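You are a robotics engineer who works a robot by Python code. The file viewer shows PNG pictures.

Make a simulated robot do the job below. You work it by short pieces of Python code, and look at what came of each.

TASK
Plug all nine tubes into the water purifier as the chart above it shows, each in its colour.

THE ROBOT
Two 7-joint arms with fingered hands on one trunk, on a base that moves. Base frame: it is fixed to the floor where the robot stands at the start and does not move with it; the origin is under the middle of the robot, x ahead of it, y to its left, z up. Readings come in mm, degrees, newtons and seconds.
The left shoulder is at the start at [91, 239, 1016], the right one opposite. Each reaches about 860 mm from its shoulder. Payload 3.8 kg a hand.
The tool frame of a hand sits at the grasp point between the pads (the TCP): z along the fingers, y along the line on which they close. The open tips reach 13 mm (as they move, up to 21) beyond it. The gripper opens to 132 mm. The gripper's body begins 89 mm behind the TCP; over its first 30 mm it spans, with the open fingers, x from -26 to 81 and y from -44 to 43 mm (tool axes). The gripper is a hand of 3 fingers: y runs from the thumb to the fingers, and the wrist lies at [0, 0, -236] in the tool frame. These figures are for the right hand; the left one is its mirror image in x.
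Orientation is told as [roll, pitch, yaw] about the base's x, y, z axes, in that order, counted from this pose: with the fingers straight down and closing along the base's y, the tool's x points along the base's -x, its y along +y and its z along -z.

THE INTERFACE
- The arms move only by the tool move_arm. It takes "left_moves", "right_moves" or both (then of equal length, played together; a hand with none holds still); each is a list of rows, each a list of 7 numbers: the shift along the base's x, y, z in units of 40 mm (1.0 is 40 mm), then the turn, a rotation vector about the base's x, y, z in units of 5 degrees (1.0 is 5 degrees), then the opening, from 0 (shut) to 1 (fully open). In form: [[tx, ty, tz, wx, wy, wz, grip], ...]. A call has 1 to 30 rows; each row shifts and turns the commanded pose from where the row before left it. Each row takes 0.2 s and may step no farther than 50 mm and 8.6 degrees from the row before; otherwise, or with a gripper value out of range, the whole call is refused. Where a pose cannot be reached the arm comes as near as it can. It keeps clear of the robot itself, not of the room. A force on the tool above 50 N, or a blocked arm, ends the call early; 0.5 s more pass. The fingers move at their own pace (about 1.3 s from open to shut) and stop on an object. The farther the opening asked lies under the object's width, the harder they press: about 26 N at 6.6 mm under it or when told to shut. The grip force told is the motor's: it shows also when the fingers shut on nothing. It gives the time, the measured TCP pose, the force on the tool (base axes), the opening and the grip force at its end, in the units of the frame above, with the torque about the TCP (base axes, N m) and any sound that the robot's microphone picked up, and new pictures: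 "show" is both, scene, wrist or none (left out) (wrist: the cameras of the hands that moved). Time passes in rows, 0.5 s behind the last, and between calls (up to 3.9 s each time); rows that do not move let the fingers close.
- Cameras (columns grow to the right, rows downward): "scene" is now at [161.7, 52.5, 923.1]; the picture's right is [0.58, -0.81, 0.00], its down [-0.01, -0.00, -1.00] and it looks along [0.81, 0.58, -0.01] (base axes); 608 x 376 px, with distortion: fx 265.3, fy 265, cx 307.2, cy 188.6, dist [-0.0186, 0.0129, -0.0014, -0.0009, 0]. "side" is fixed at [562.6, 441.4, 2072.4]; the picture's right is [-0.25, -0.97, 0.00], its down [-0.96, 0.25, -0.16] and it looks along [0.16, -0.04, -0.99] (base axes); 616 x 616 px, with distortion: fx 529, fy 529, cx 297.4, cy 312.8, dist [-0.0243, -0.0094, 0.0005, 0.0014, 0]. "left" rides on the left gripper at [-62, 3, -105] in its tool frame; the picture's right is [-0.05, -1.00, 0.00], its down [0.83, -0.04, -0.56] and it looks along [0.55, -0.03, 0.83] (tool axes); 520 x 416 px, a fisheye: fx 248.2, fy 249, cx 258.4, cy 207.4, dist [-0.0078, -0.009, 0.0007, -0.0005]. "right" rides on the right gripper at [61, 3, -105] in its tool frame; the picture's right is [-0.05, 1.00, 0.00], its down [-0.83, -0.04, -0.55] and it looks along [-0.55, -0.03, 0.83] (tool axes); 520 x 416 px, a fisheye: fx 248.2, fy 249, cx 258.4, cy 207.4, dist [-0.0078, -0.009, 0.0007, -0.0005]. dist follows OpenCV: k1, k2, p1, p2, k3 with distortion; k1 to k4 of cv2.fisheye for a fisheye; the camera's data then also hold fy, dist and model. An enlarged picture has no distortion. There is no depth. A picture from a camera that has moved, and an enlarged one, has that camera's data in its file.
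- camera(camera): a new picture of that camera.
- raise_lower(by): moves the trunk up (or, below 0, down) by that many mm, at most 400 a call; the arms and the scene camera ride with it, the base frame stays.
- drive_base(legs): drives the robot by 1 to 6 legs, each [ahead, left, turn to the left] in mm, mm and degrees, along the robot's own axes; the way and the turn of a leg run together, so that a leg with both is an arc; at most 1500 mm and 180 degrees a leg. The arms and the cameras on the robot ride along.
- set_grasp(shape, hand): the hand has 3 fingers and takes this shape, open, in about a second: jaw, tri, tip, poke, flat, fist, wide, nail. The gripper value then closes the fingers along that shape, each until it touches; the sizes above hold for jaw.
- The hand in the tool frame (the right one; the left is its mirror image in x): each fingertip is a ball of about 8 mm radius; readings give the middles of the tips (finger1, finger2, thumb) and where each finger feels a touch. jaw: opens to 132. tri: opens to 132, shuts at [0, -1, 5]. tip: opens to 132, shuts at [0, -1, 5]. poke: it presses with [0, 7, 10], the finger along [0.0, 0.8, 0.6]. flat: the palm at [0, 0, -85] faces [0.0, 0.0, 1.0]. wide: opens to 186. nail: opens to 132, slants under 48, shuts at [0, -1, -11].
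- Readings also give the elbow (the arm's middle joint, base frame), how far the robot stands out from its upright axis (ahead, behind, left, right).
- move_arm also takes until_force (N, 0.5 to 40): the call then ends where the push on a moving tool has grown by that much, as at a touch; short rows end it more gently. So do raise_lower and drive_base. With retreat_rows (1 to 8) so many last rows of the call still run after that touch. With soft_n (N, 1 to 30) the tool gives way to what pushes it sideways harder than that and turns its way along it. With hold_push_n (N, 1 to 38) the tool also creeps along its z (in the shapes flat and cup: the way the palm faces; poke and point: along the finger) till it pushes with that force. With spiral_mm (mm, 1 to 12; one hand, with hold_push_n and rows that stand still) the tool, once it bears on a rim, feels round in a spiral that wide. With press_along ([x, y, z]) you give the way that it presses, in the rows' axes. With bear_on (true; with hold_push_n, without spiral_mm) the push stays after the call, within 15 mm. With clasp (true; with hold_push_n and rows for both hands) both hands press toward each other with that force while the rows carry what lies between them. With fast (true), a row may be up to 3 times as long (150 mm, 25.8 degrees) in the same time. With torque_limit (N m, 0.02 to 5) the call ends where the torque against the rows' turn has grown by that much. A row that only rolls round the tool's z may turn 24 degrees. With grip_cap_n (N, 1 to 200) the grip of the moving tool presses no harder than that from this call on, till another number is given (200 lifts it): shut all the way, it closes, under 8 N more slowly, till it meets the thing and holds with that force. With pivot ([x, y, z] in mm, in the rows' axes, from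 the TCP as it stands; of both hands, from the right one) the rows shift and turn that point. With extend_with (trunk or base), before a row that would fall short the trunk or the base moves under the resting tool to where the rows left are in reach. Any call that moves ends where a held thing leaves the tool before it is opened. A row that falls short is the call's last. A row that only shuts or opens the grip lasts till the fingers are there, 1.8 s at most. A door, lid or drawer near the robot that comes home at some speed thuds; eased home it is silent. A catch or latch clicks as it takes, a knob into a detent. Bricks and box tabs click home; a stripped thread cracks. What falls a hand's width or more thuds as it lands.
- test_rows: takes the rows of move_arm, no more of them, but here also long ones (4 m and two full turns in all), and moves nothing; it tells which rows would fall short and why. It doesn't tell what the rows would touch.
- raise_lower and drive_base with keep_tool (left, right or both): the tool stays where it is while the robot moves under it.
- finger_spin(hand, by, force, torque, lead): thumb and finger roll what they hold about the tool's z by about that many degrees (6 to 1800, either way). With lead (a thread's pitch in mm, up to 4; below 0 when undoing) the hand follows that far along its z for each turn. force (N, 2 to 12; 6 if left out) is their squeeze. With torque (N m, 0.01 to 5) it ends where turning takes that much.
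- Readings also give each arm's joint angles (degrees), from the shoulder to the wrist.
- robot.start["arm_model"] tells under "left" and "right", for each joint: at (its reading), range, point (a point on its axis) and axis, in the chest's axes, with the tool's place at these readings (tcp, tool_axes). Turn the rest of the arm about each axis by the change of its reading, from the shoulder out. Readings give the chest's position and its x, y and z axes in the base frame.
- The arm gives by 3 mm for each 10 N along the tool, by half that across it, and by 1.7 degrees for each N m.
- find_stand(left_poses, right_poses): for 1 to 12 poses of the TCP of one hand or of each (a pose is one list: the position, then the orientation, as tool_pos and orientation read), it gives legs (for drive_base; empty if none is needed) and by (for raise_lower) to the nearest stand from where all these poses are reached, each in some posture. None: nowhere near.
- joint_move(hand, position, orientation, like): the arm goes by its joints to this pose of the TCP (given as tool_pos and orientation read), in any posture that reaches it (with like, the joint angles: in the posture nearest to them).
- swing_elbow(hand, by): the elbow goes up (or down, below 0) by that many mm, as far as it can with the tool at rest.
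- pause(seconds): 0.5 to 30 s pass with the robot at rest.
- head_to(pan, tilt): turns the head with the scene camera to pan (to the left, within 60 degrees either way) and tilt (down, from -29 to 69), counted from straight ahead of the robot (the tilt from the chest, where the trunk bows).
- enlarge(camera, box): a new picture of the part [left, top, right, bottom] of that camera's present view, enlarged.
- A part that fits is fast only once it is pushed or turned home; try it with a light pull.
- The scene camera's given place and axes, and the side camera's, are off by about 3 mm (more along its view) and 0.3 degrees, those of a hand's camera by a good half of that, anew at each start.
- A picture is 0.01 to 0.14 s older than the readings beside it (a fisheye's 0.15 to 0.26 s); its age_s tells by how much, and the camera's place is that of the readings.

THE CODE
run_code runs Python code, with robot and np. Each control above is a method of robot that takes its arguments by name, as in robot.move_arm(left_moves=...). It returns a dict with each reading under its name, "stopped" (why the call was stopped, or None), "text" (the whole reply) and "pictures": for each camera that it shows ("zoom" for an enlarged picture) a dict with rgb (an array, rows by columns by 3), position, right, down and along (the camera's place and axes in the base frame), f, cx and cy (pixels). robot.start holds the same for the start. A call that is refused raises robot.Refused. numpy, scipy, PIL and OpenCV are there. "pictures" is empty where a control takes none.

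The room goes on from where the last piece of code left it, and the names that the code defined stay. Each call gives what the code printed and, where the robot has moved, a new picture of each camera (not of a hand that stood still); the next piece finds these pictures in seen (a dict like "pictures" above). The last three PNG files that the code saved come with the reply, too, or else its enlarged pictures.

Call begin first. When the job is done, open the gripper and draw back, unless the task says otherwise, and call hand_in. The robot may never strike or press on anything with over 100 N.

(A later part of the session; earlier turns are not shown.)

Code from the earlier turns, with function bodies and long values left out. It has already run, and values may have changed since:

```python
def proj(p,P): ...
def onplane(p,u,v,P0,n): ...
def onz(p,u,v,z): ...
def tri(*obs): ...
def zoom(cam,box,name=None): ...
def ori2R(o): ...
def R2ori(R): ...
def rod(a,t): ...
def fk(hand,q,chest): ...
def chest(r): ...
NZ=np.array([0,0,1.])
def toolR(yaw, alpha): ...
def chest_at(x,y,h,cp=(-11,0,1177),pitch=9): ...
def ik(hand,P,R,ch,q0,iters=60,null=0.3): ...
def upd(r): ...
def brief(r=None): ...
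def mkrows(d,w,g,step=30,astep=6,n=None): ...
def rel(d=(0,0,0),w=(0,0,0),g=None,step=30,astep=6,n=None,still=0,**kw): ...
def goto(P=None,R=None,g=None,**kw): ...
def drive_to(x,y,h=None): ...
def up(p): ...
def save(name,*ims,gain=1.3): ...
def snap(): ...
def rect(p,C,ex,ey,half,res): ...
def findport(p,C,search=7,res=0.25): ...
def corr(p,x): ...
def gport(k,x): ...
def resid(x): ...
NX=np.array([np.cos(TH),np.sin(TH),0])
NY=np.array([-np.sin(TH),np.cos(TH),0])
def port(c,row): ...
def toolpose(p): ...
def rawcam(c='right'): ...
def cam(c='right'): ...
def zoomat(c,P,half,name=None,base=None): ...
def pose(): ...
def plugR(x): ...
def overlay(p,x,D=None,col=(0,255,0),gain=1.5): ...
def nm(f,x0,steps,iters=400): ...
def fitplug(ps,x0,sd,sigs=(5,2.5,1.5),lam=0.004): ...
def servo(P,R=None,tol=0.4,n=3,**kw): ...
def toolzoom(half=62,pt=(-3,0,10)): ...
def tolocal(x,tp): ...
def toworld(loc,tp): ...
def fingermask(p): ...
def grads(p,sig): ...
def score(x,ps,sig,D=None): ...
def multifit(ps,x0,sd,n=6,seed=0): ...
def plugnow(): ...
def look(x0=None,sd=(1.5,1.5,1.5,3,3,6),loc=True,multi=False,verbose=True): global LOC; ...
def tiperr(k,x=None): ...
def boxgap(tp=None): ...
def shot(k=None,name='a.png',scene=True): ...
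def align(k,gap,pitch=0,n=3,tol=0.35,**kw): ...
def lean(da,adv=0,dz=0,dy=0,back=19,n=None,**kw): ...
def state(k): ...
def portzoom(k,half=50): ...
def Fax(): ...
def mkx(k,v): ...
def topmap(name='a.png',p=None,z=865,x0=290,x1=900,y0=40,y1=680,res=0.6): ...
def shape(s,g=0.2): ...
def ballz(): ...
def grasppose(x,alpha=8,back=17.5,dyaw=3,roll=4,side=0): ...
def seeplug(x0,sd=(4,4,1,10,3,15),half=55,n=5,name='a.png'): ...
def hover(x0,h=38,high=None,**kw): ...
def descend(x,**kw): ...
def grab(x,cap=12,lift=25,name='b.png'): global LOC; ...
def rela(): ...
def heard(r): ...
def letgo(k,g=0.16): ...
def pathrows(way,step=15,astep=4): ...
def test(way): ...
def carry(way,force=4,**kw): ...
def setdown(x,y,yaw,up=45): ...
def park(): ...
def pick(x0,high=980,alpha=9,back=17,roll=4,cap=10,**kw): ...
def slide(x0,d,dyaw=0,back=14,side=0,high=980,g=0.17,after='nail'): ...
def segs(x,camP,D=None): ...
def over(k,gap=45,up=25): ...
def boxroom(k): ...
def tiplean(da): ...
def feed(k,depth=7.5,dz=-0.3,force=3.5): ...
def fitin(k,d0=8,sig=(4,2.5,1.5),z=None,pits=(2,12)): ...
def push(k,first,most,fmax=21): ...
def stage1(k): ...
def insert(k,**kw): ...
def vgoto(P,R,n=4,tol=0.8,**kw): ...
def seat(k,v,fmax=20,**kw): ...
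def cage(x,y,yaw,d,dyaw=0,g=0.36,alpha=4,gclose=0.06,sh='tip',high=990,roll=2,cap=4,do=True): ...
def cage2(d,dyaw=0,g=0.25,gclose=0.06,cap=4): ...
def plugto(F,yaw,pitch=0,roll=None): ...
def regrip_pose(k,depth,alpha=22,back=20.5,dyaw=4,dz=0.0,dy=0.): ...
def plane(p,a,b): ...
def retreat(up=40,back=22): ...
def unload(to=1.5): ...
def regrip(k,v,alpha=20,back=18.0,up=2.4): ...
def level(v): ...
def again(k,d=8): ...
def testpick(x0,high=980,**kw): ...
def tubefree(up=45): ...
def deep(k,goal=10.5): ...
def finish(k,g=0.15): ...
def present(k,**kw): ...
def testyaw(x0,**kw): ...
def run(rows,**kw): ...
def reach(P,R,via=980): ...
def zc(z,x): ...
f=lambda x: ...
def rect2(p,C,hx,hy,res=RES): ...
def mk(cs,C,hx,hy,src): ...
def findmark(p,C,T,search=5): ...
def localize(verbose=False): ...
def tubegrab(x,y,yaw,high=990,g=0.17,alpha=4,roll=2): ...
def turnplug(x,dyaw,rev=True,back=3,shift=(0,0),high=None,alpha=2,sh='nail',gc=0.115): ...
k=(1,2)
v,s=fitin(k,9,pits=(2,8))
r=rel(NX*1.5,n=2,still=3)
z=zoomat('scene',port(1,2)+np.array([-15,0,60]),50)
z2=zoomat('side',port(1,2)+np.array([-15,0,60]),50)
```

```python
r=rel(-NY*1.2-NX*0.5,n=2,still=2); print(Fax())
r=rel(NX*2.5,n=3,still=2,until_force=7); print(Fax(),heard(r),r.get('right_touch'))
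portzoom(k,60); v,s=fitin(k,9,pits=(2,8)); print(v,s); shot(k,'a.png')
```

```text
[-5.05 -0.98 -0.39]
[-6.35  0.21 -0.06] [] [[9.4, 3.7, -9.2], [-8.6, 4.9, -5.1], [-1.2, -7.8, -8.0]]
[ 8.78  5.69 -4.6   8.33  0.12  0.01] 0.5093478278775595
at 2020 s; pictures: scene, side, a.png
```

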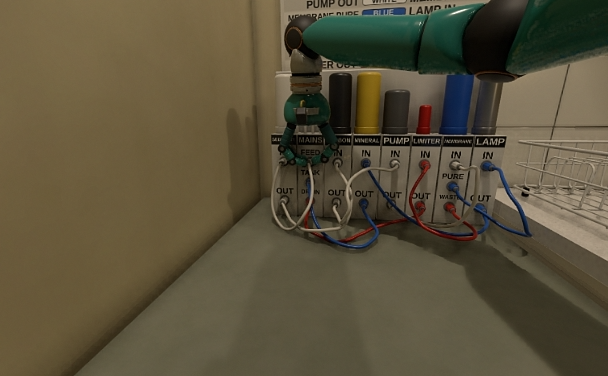

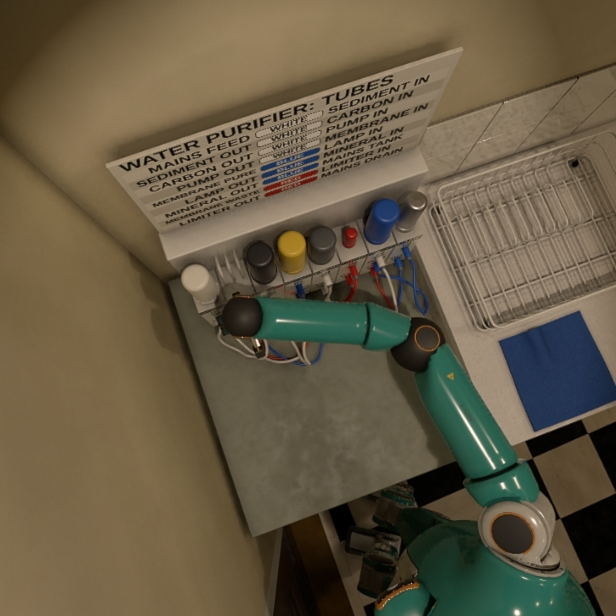

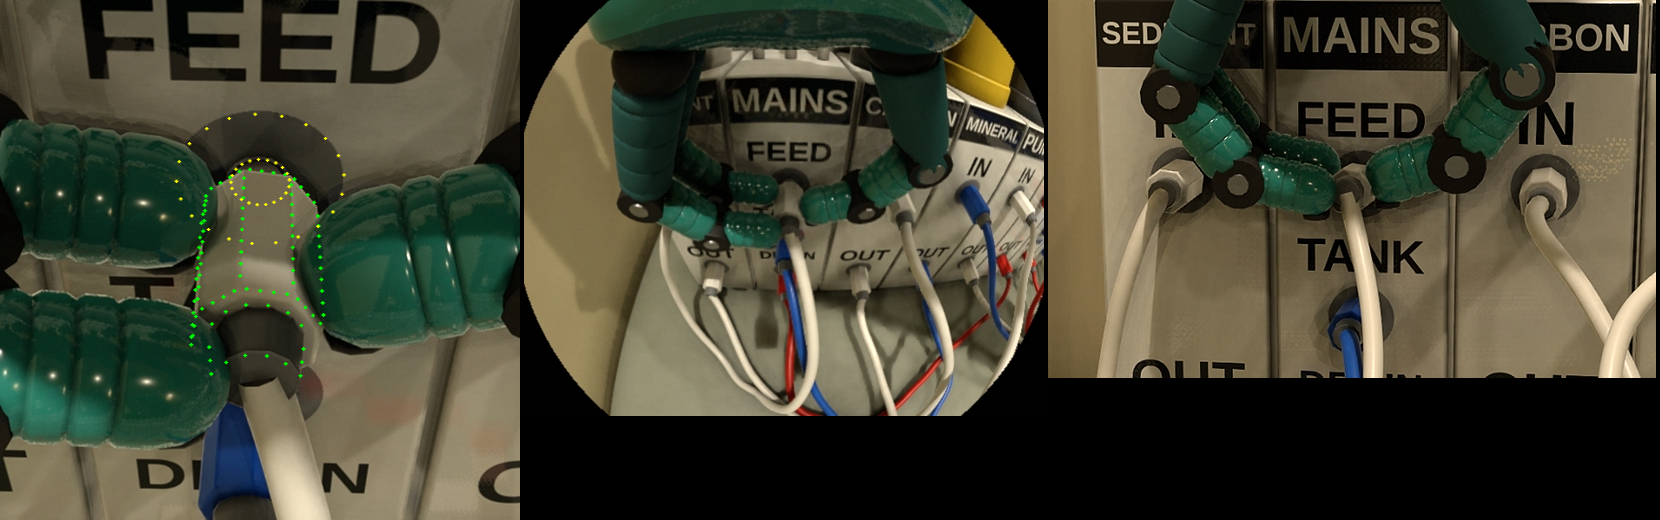

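```python
r=rel(-NX*1.5,n=2,still=1); print(Fax())
rel(g=0.15,still=1); portzoom(k,60); v,s=fitin(k,10); print('free in port',v,round(s,2)); shot(k,'a.png')
```

```text
[-2.73 -0.14 -1.4 ]
free in port [ 8.02  8.09 -2.83  7.92  0.06 -0.09] 0.62
at 2022 s; pictures: scene, right, side, a.png
```

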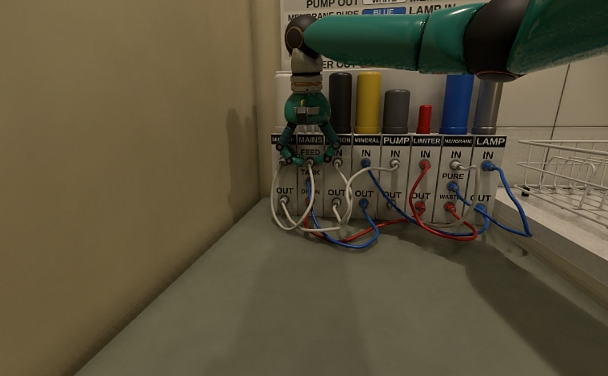

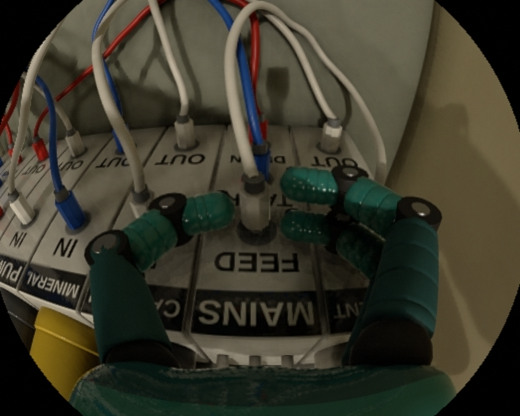

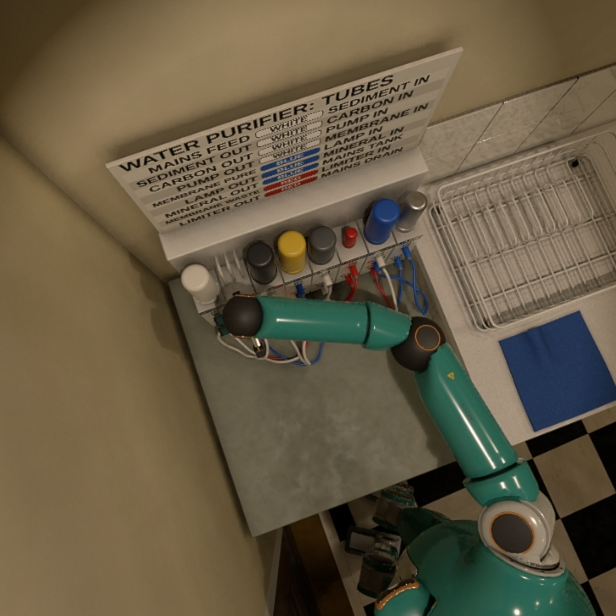

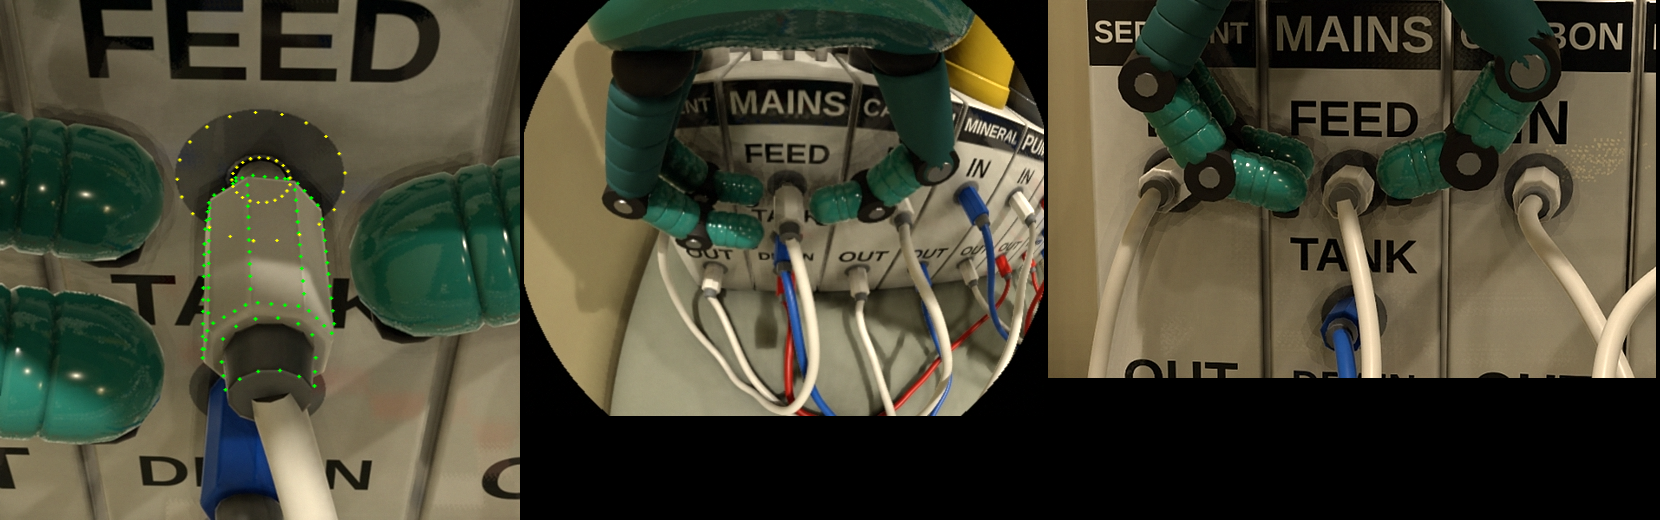

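```python
ok=seat(k,v); print(ok); brief()
```

```text
regrip err [ 0.53 -0.17  0.1 ]
w 9.4 [[9.5, 6.1, -12.5], [-10.3, 6.2, -8.9], [0.2, -7.4, -11.5]]
gripped [ 8.55  5.11 -2.07  7.76  0.25 -0.11] 0.54
STOPPED stopped in row 10 (right hand): the force on the tool changed by as much as was asked; the commanded pose now lies on the row's line, as far along as the tool got
10.0 [-2.67 -0.64  0.8 ] []
11.5 [-6.08 -1.06 -0.18] []
13.0 [-8.61 -0.93  0.16] []
14.5 [-11.14  -2.53   0.04] []
16.0 [-12.68  -2.35  -0.09] []
17.5 [-14.44  -2.6    0.38] []
19.0 [-10.46  -2.31   0.06] ['heard: snap']
home [-12.82  -2.61   0.78] []
pull [ 2.22 -0.68  0.34] []
pull [ 3.63 -1.04  0.05] []
final [16.92  4.58 -1.65  5.47  0.41 -0.18] 0.61
True
t 2038.9 pos [770.2, 497.5, 980.8] ori [-0.1, -19.8, 9.7] F [1.3, -0.03, 0.38] w 21.8 gf 0.0 q [ 68.  70. -47.  77.  66. -90. -21.] elb [ 611.  197. 1169.] stop None
at 2039 s; pictures: scene, right, side, b.png
```

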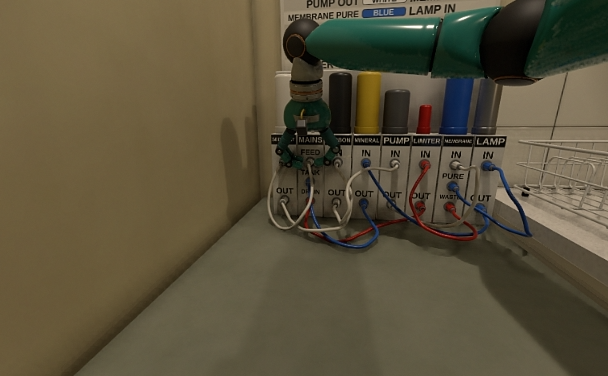

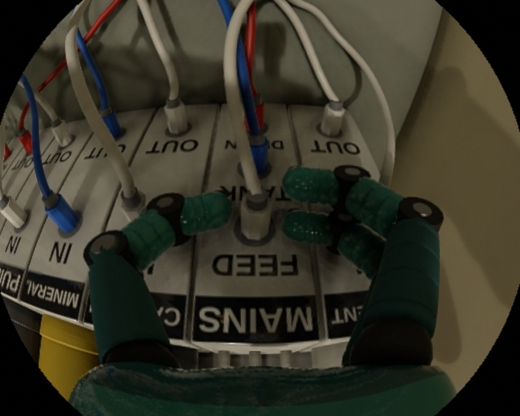

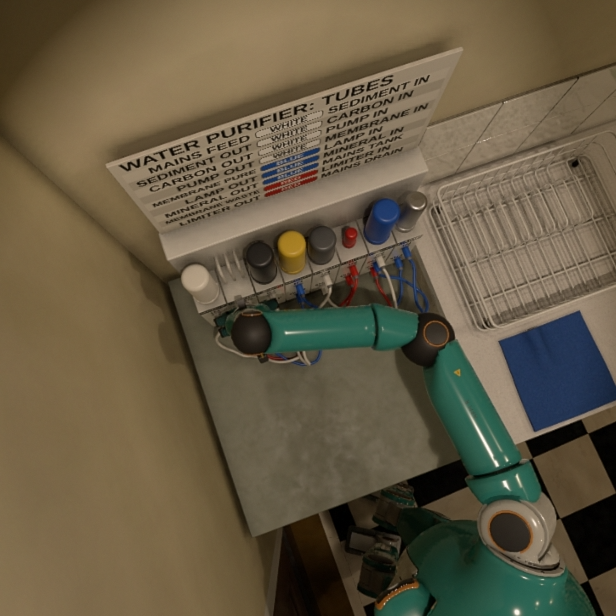

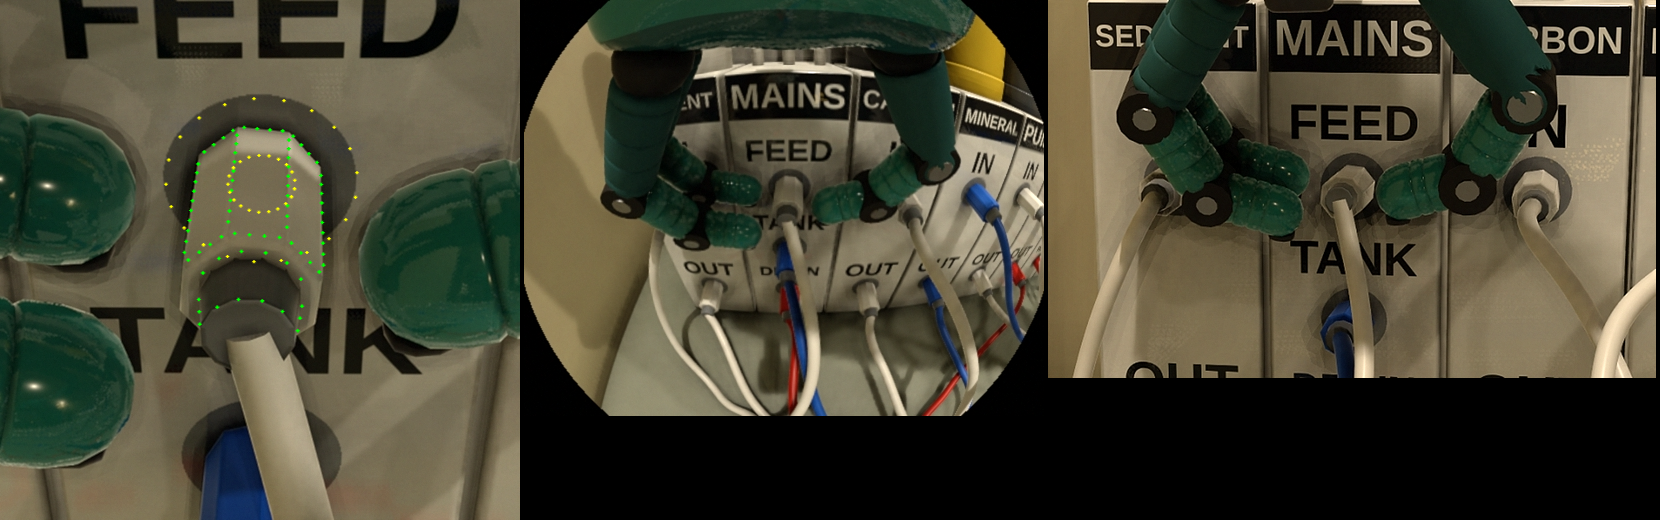

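```python
retreat(); park(); goto([560,150,1100])
zs=[zoomat('scene',(port(c,1)+port(c+1,1))/2-NX*15,42) for c in (0,2,4,6)]
save('a.png',zs[0]['rgb'],zs[1]['rgb']); save('b.png',zs[2]['rgb'],zs[3]['rgb'])
zt=[zoomat('side',(port(c,2)+port(c+2,2))/2-NX*15,50) for c in (0,3,5)]
save('c.png',*[z['rgb'] for z in zt],gain=1.1)
```

```text
at 2045 s; pictures: scene, right, side, a.png, b.png, c.png
```

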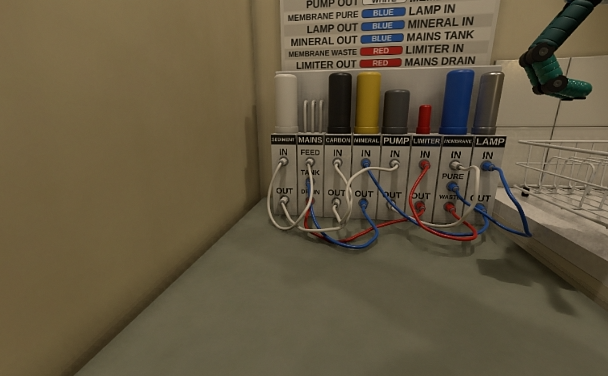

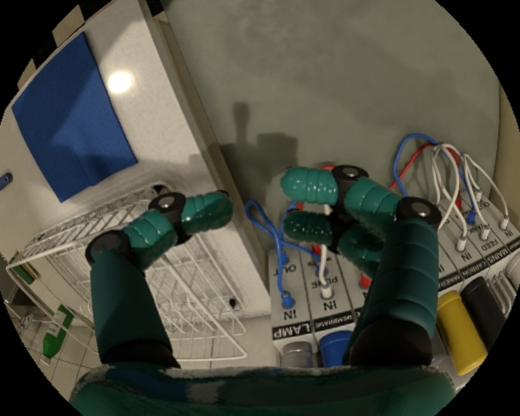

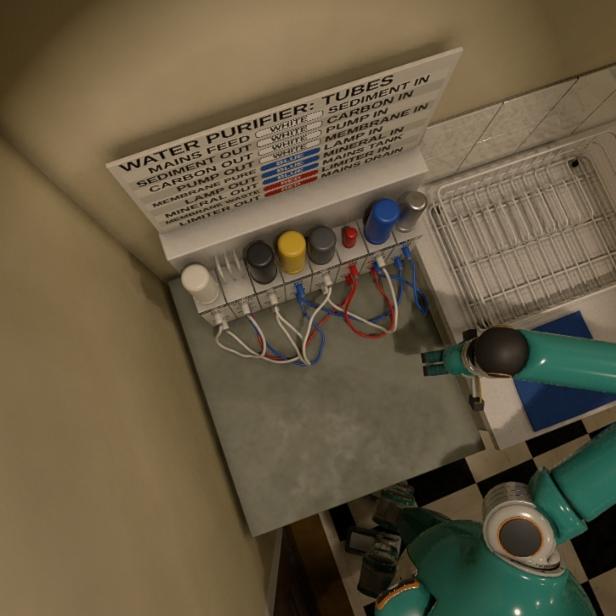

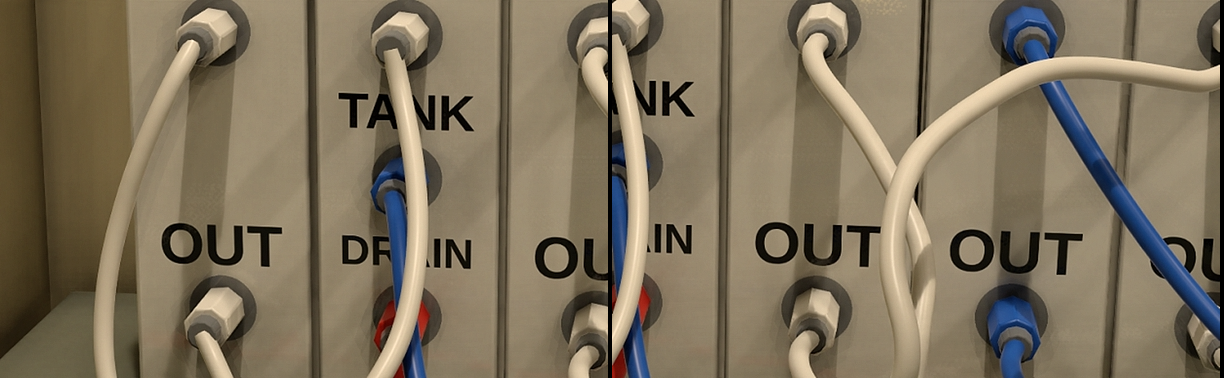

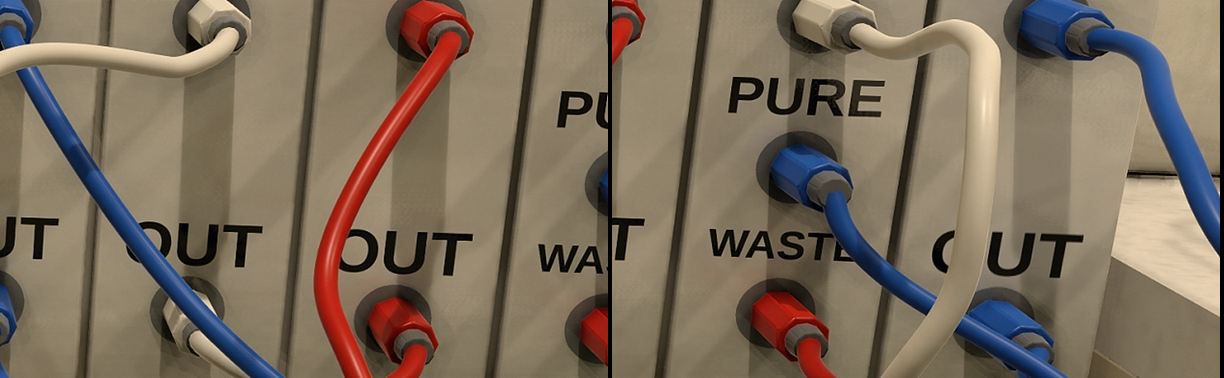

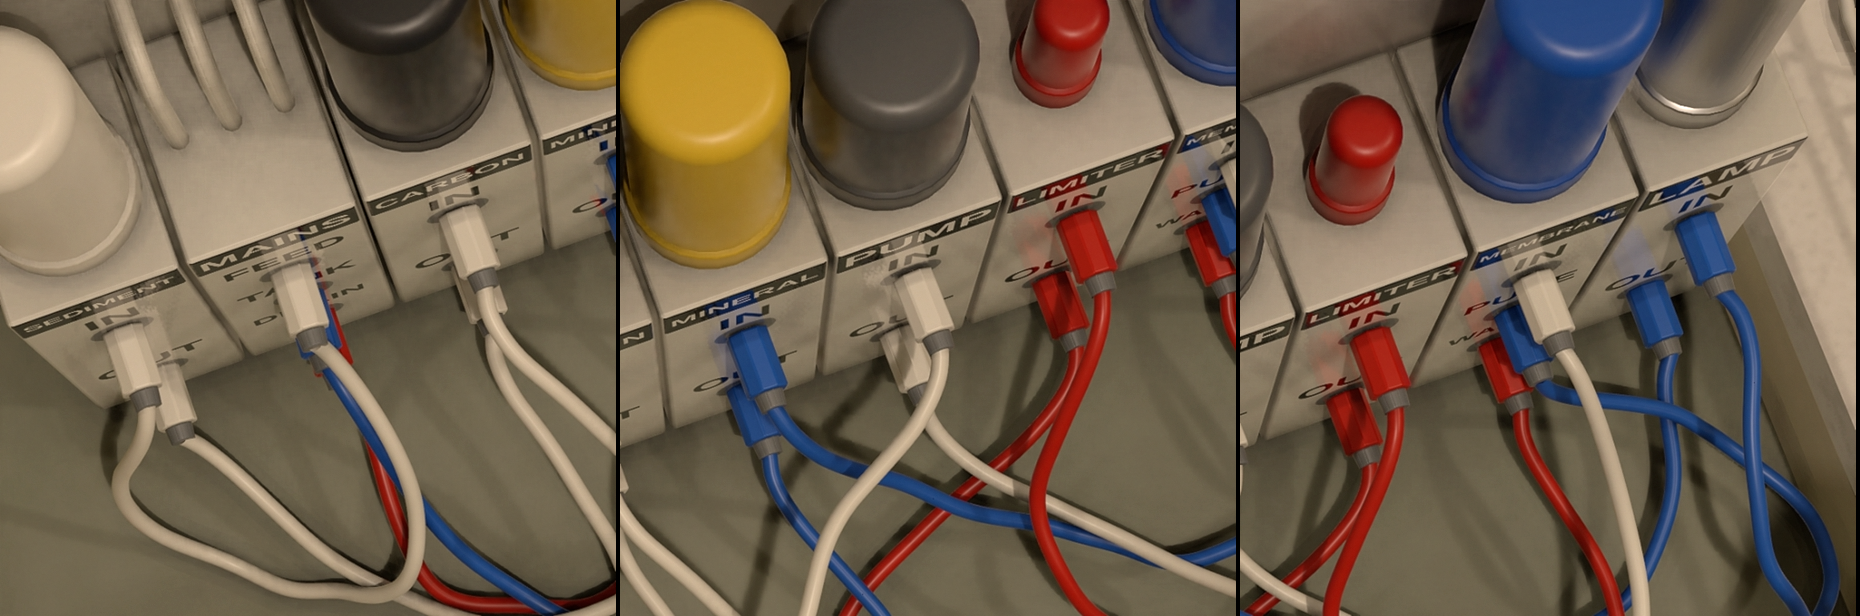

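```python
from PIL import Image
import cv2
ims=[]
def crop(z,C,zoff=0):
    res=0.15; ys=np.arange(16,-16,-res); xs=np.arange(12,-42,-res)
    G=C[None,None,:]+xs[:,None,None]*NX+ys[None,:,None]*NY
    D=(G-z['position'])@np.c_[z['right'],z['down'],z['along']]
    u=(D[...,0]/D[...,2]*z['f']+z['cx']).astype(np.float32); v=(D[...,1]/D[...,2]*z['f']+z['cy']).astype(np.float32)
    return cv2.remap(np.ascontiguousarray(z['rgb']).astype(np.uint8),u,v,cv2.INTER_CUBIC)
for c in range(8):
    z=zoomat('side',port(c,2)-NX*15,50); im=crop(z,port(c,2)).copy()
    for d in (0,22,29):
        y=int((12+d)/0.15); im[y,::6]=(0,255,0)
    ims.append(im)
Image.fromarray(np.clip(np.hstack(ims)*1.25,0,255).astype(np.uint8)).save('a.png')
z=zoom('side',[95,30,475,250]); Image.fromarray(z['rgb'].astype(np.uint8)).save('b.png')
```

```text
at 2045 s; pictures: a.png, b.png
```

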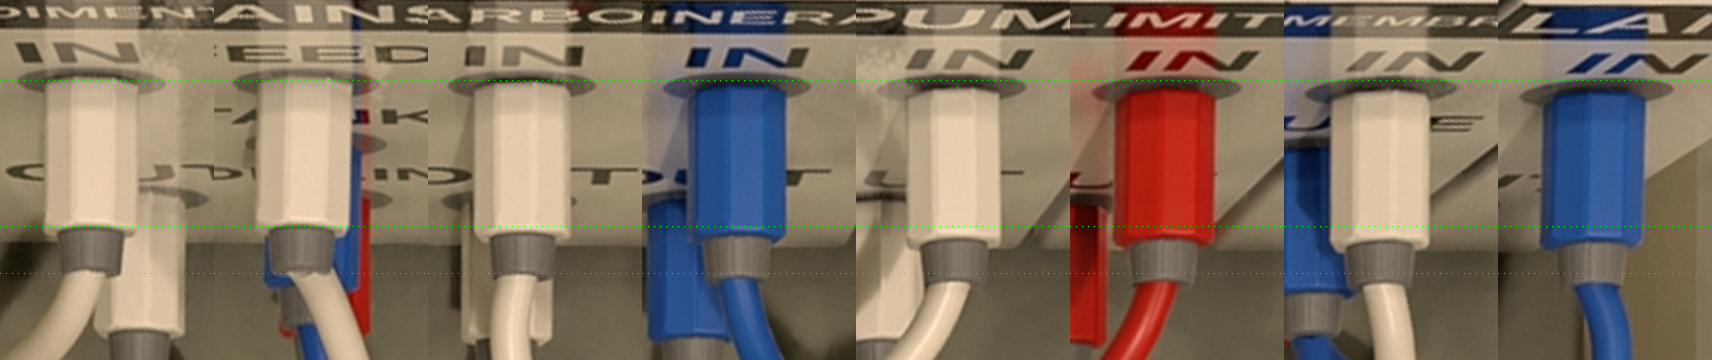

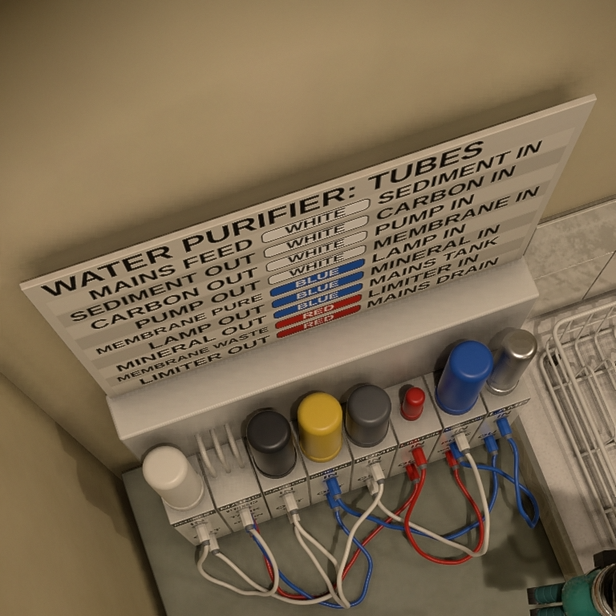

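```python
ims=[]
for k in [(c,0) for c in range(8)]+[(1,1),(6,1)]:
    z=zoomat('side',port(*k)-NX*15,50); im=crop(z,port(*k)).copy()
    for d in (0,22,29):
        y=int((12+d)/0.15); im[y,::6]=(0,255,0)
    ims.append(im)
Image.fromarray(np.clip(np.vstack([np.hstack(ims[:5]),np.hstack(ims[5:])])*1.25,0,255).astype(np.uint8)).save('a.png')
z1=zoom('scene',[255,145,415,255]); z2=zoom('scene',[375,145,535,255]); save('b.png',z1['rgb'],z2['rgb'],gain=1.3)
z3=zoom('side',[215,270,345,400]); z4=zoom('side',[315,235,445,365]); save('c.png',z3['rgb'],z4['rgb'],gain=1.2)
```

```text
at 2045 s; pictures: a.png, b.png, c.png
```

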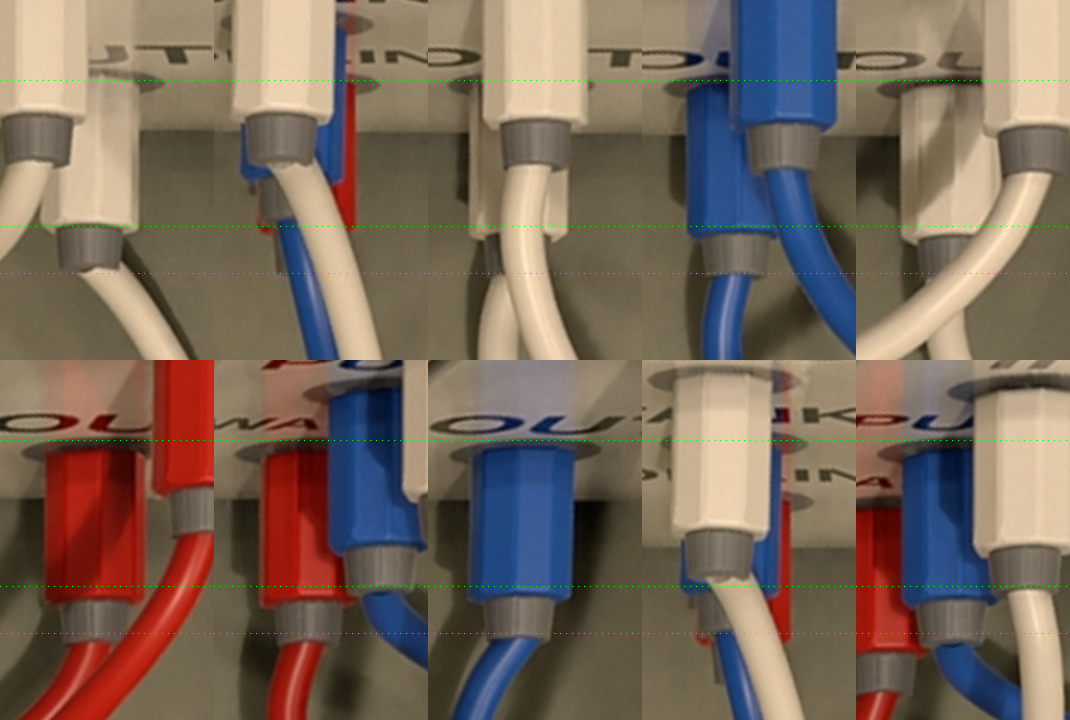

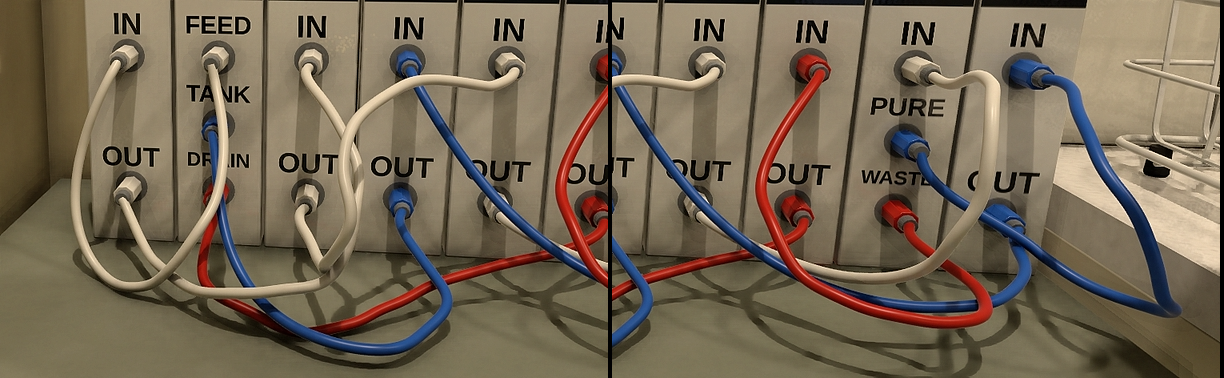

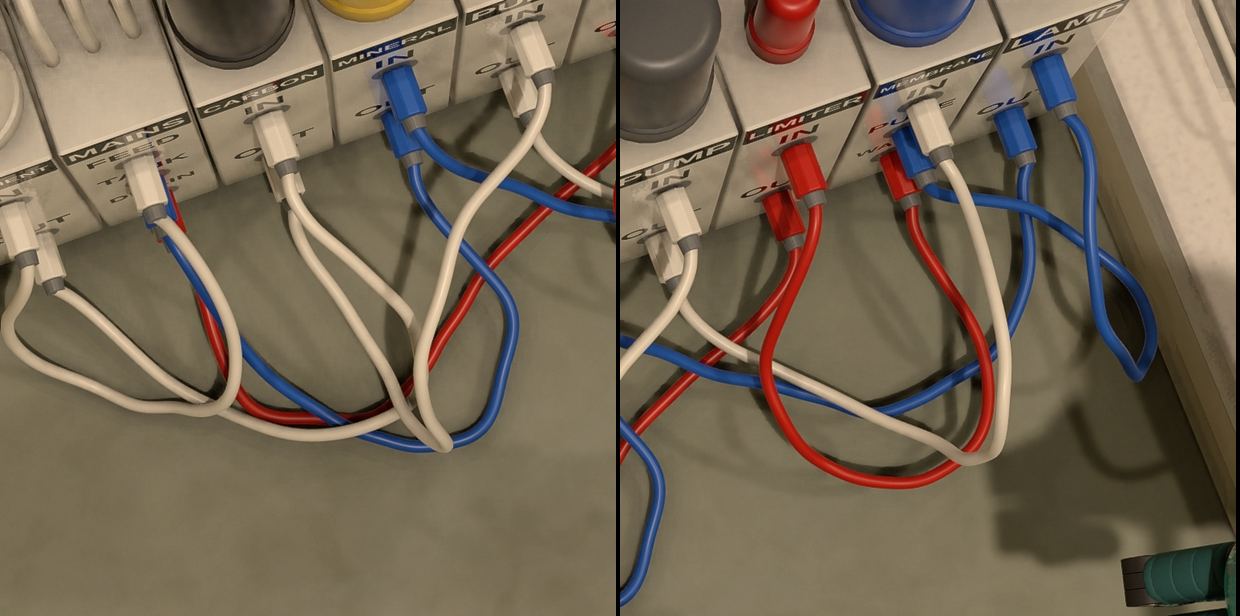

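```python
rel(g=1.0,still=2)
print(robot.test_rows(right_moves=[[-30/40,-30/40,30/40,0,0,0,1]])['text'].split('\n')[0][:200])
rel([-30,-30,30],step=15,until_force=5)
r=upd(robot.pause(seconds=3)); brief(); print(heard(r))
z1=zoom('scene',[255,110,545,265]); save('a.png',z1['rgb'],gain=1.3)
```

```text
every row is in reach
t 2052.3 pos [529.3, 122.8, 1130.5] ori [0.1, 0.2, -9.9] F [-0.01, 0.04, -0.04] w 132.1 gf 0.0 q [ 118.  147.  -78.  135.  120. -115.   -3.] elb [ 449. -132. 1228.] stop None
[]
at 2052 s; pictures: scene, right, side, a.png
```

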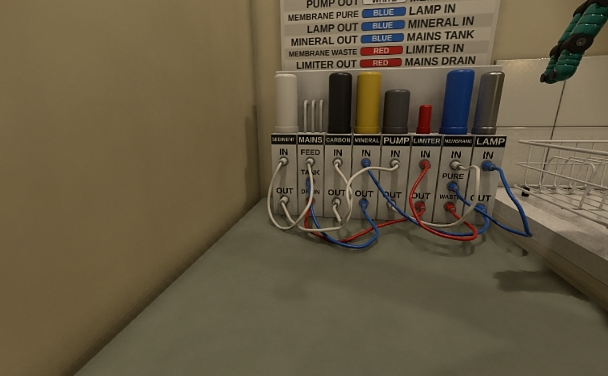

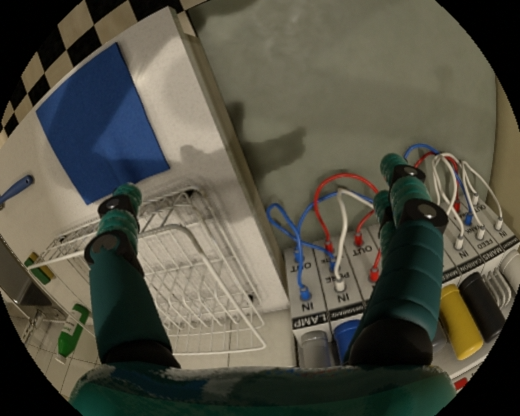

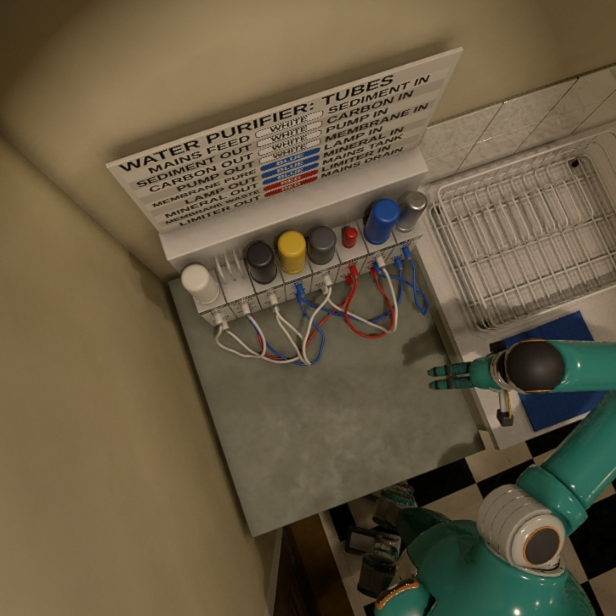

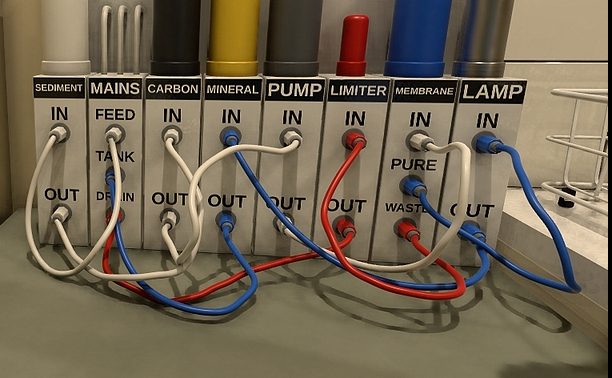

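Request:
hand_in()

```text
Handed in.
```

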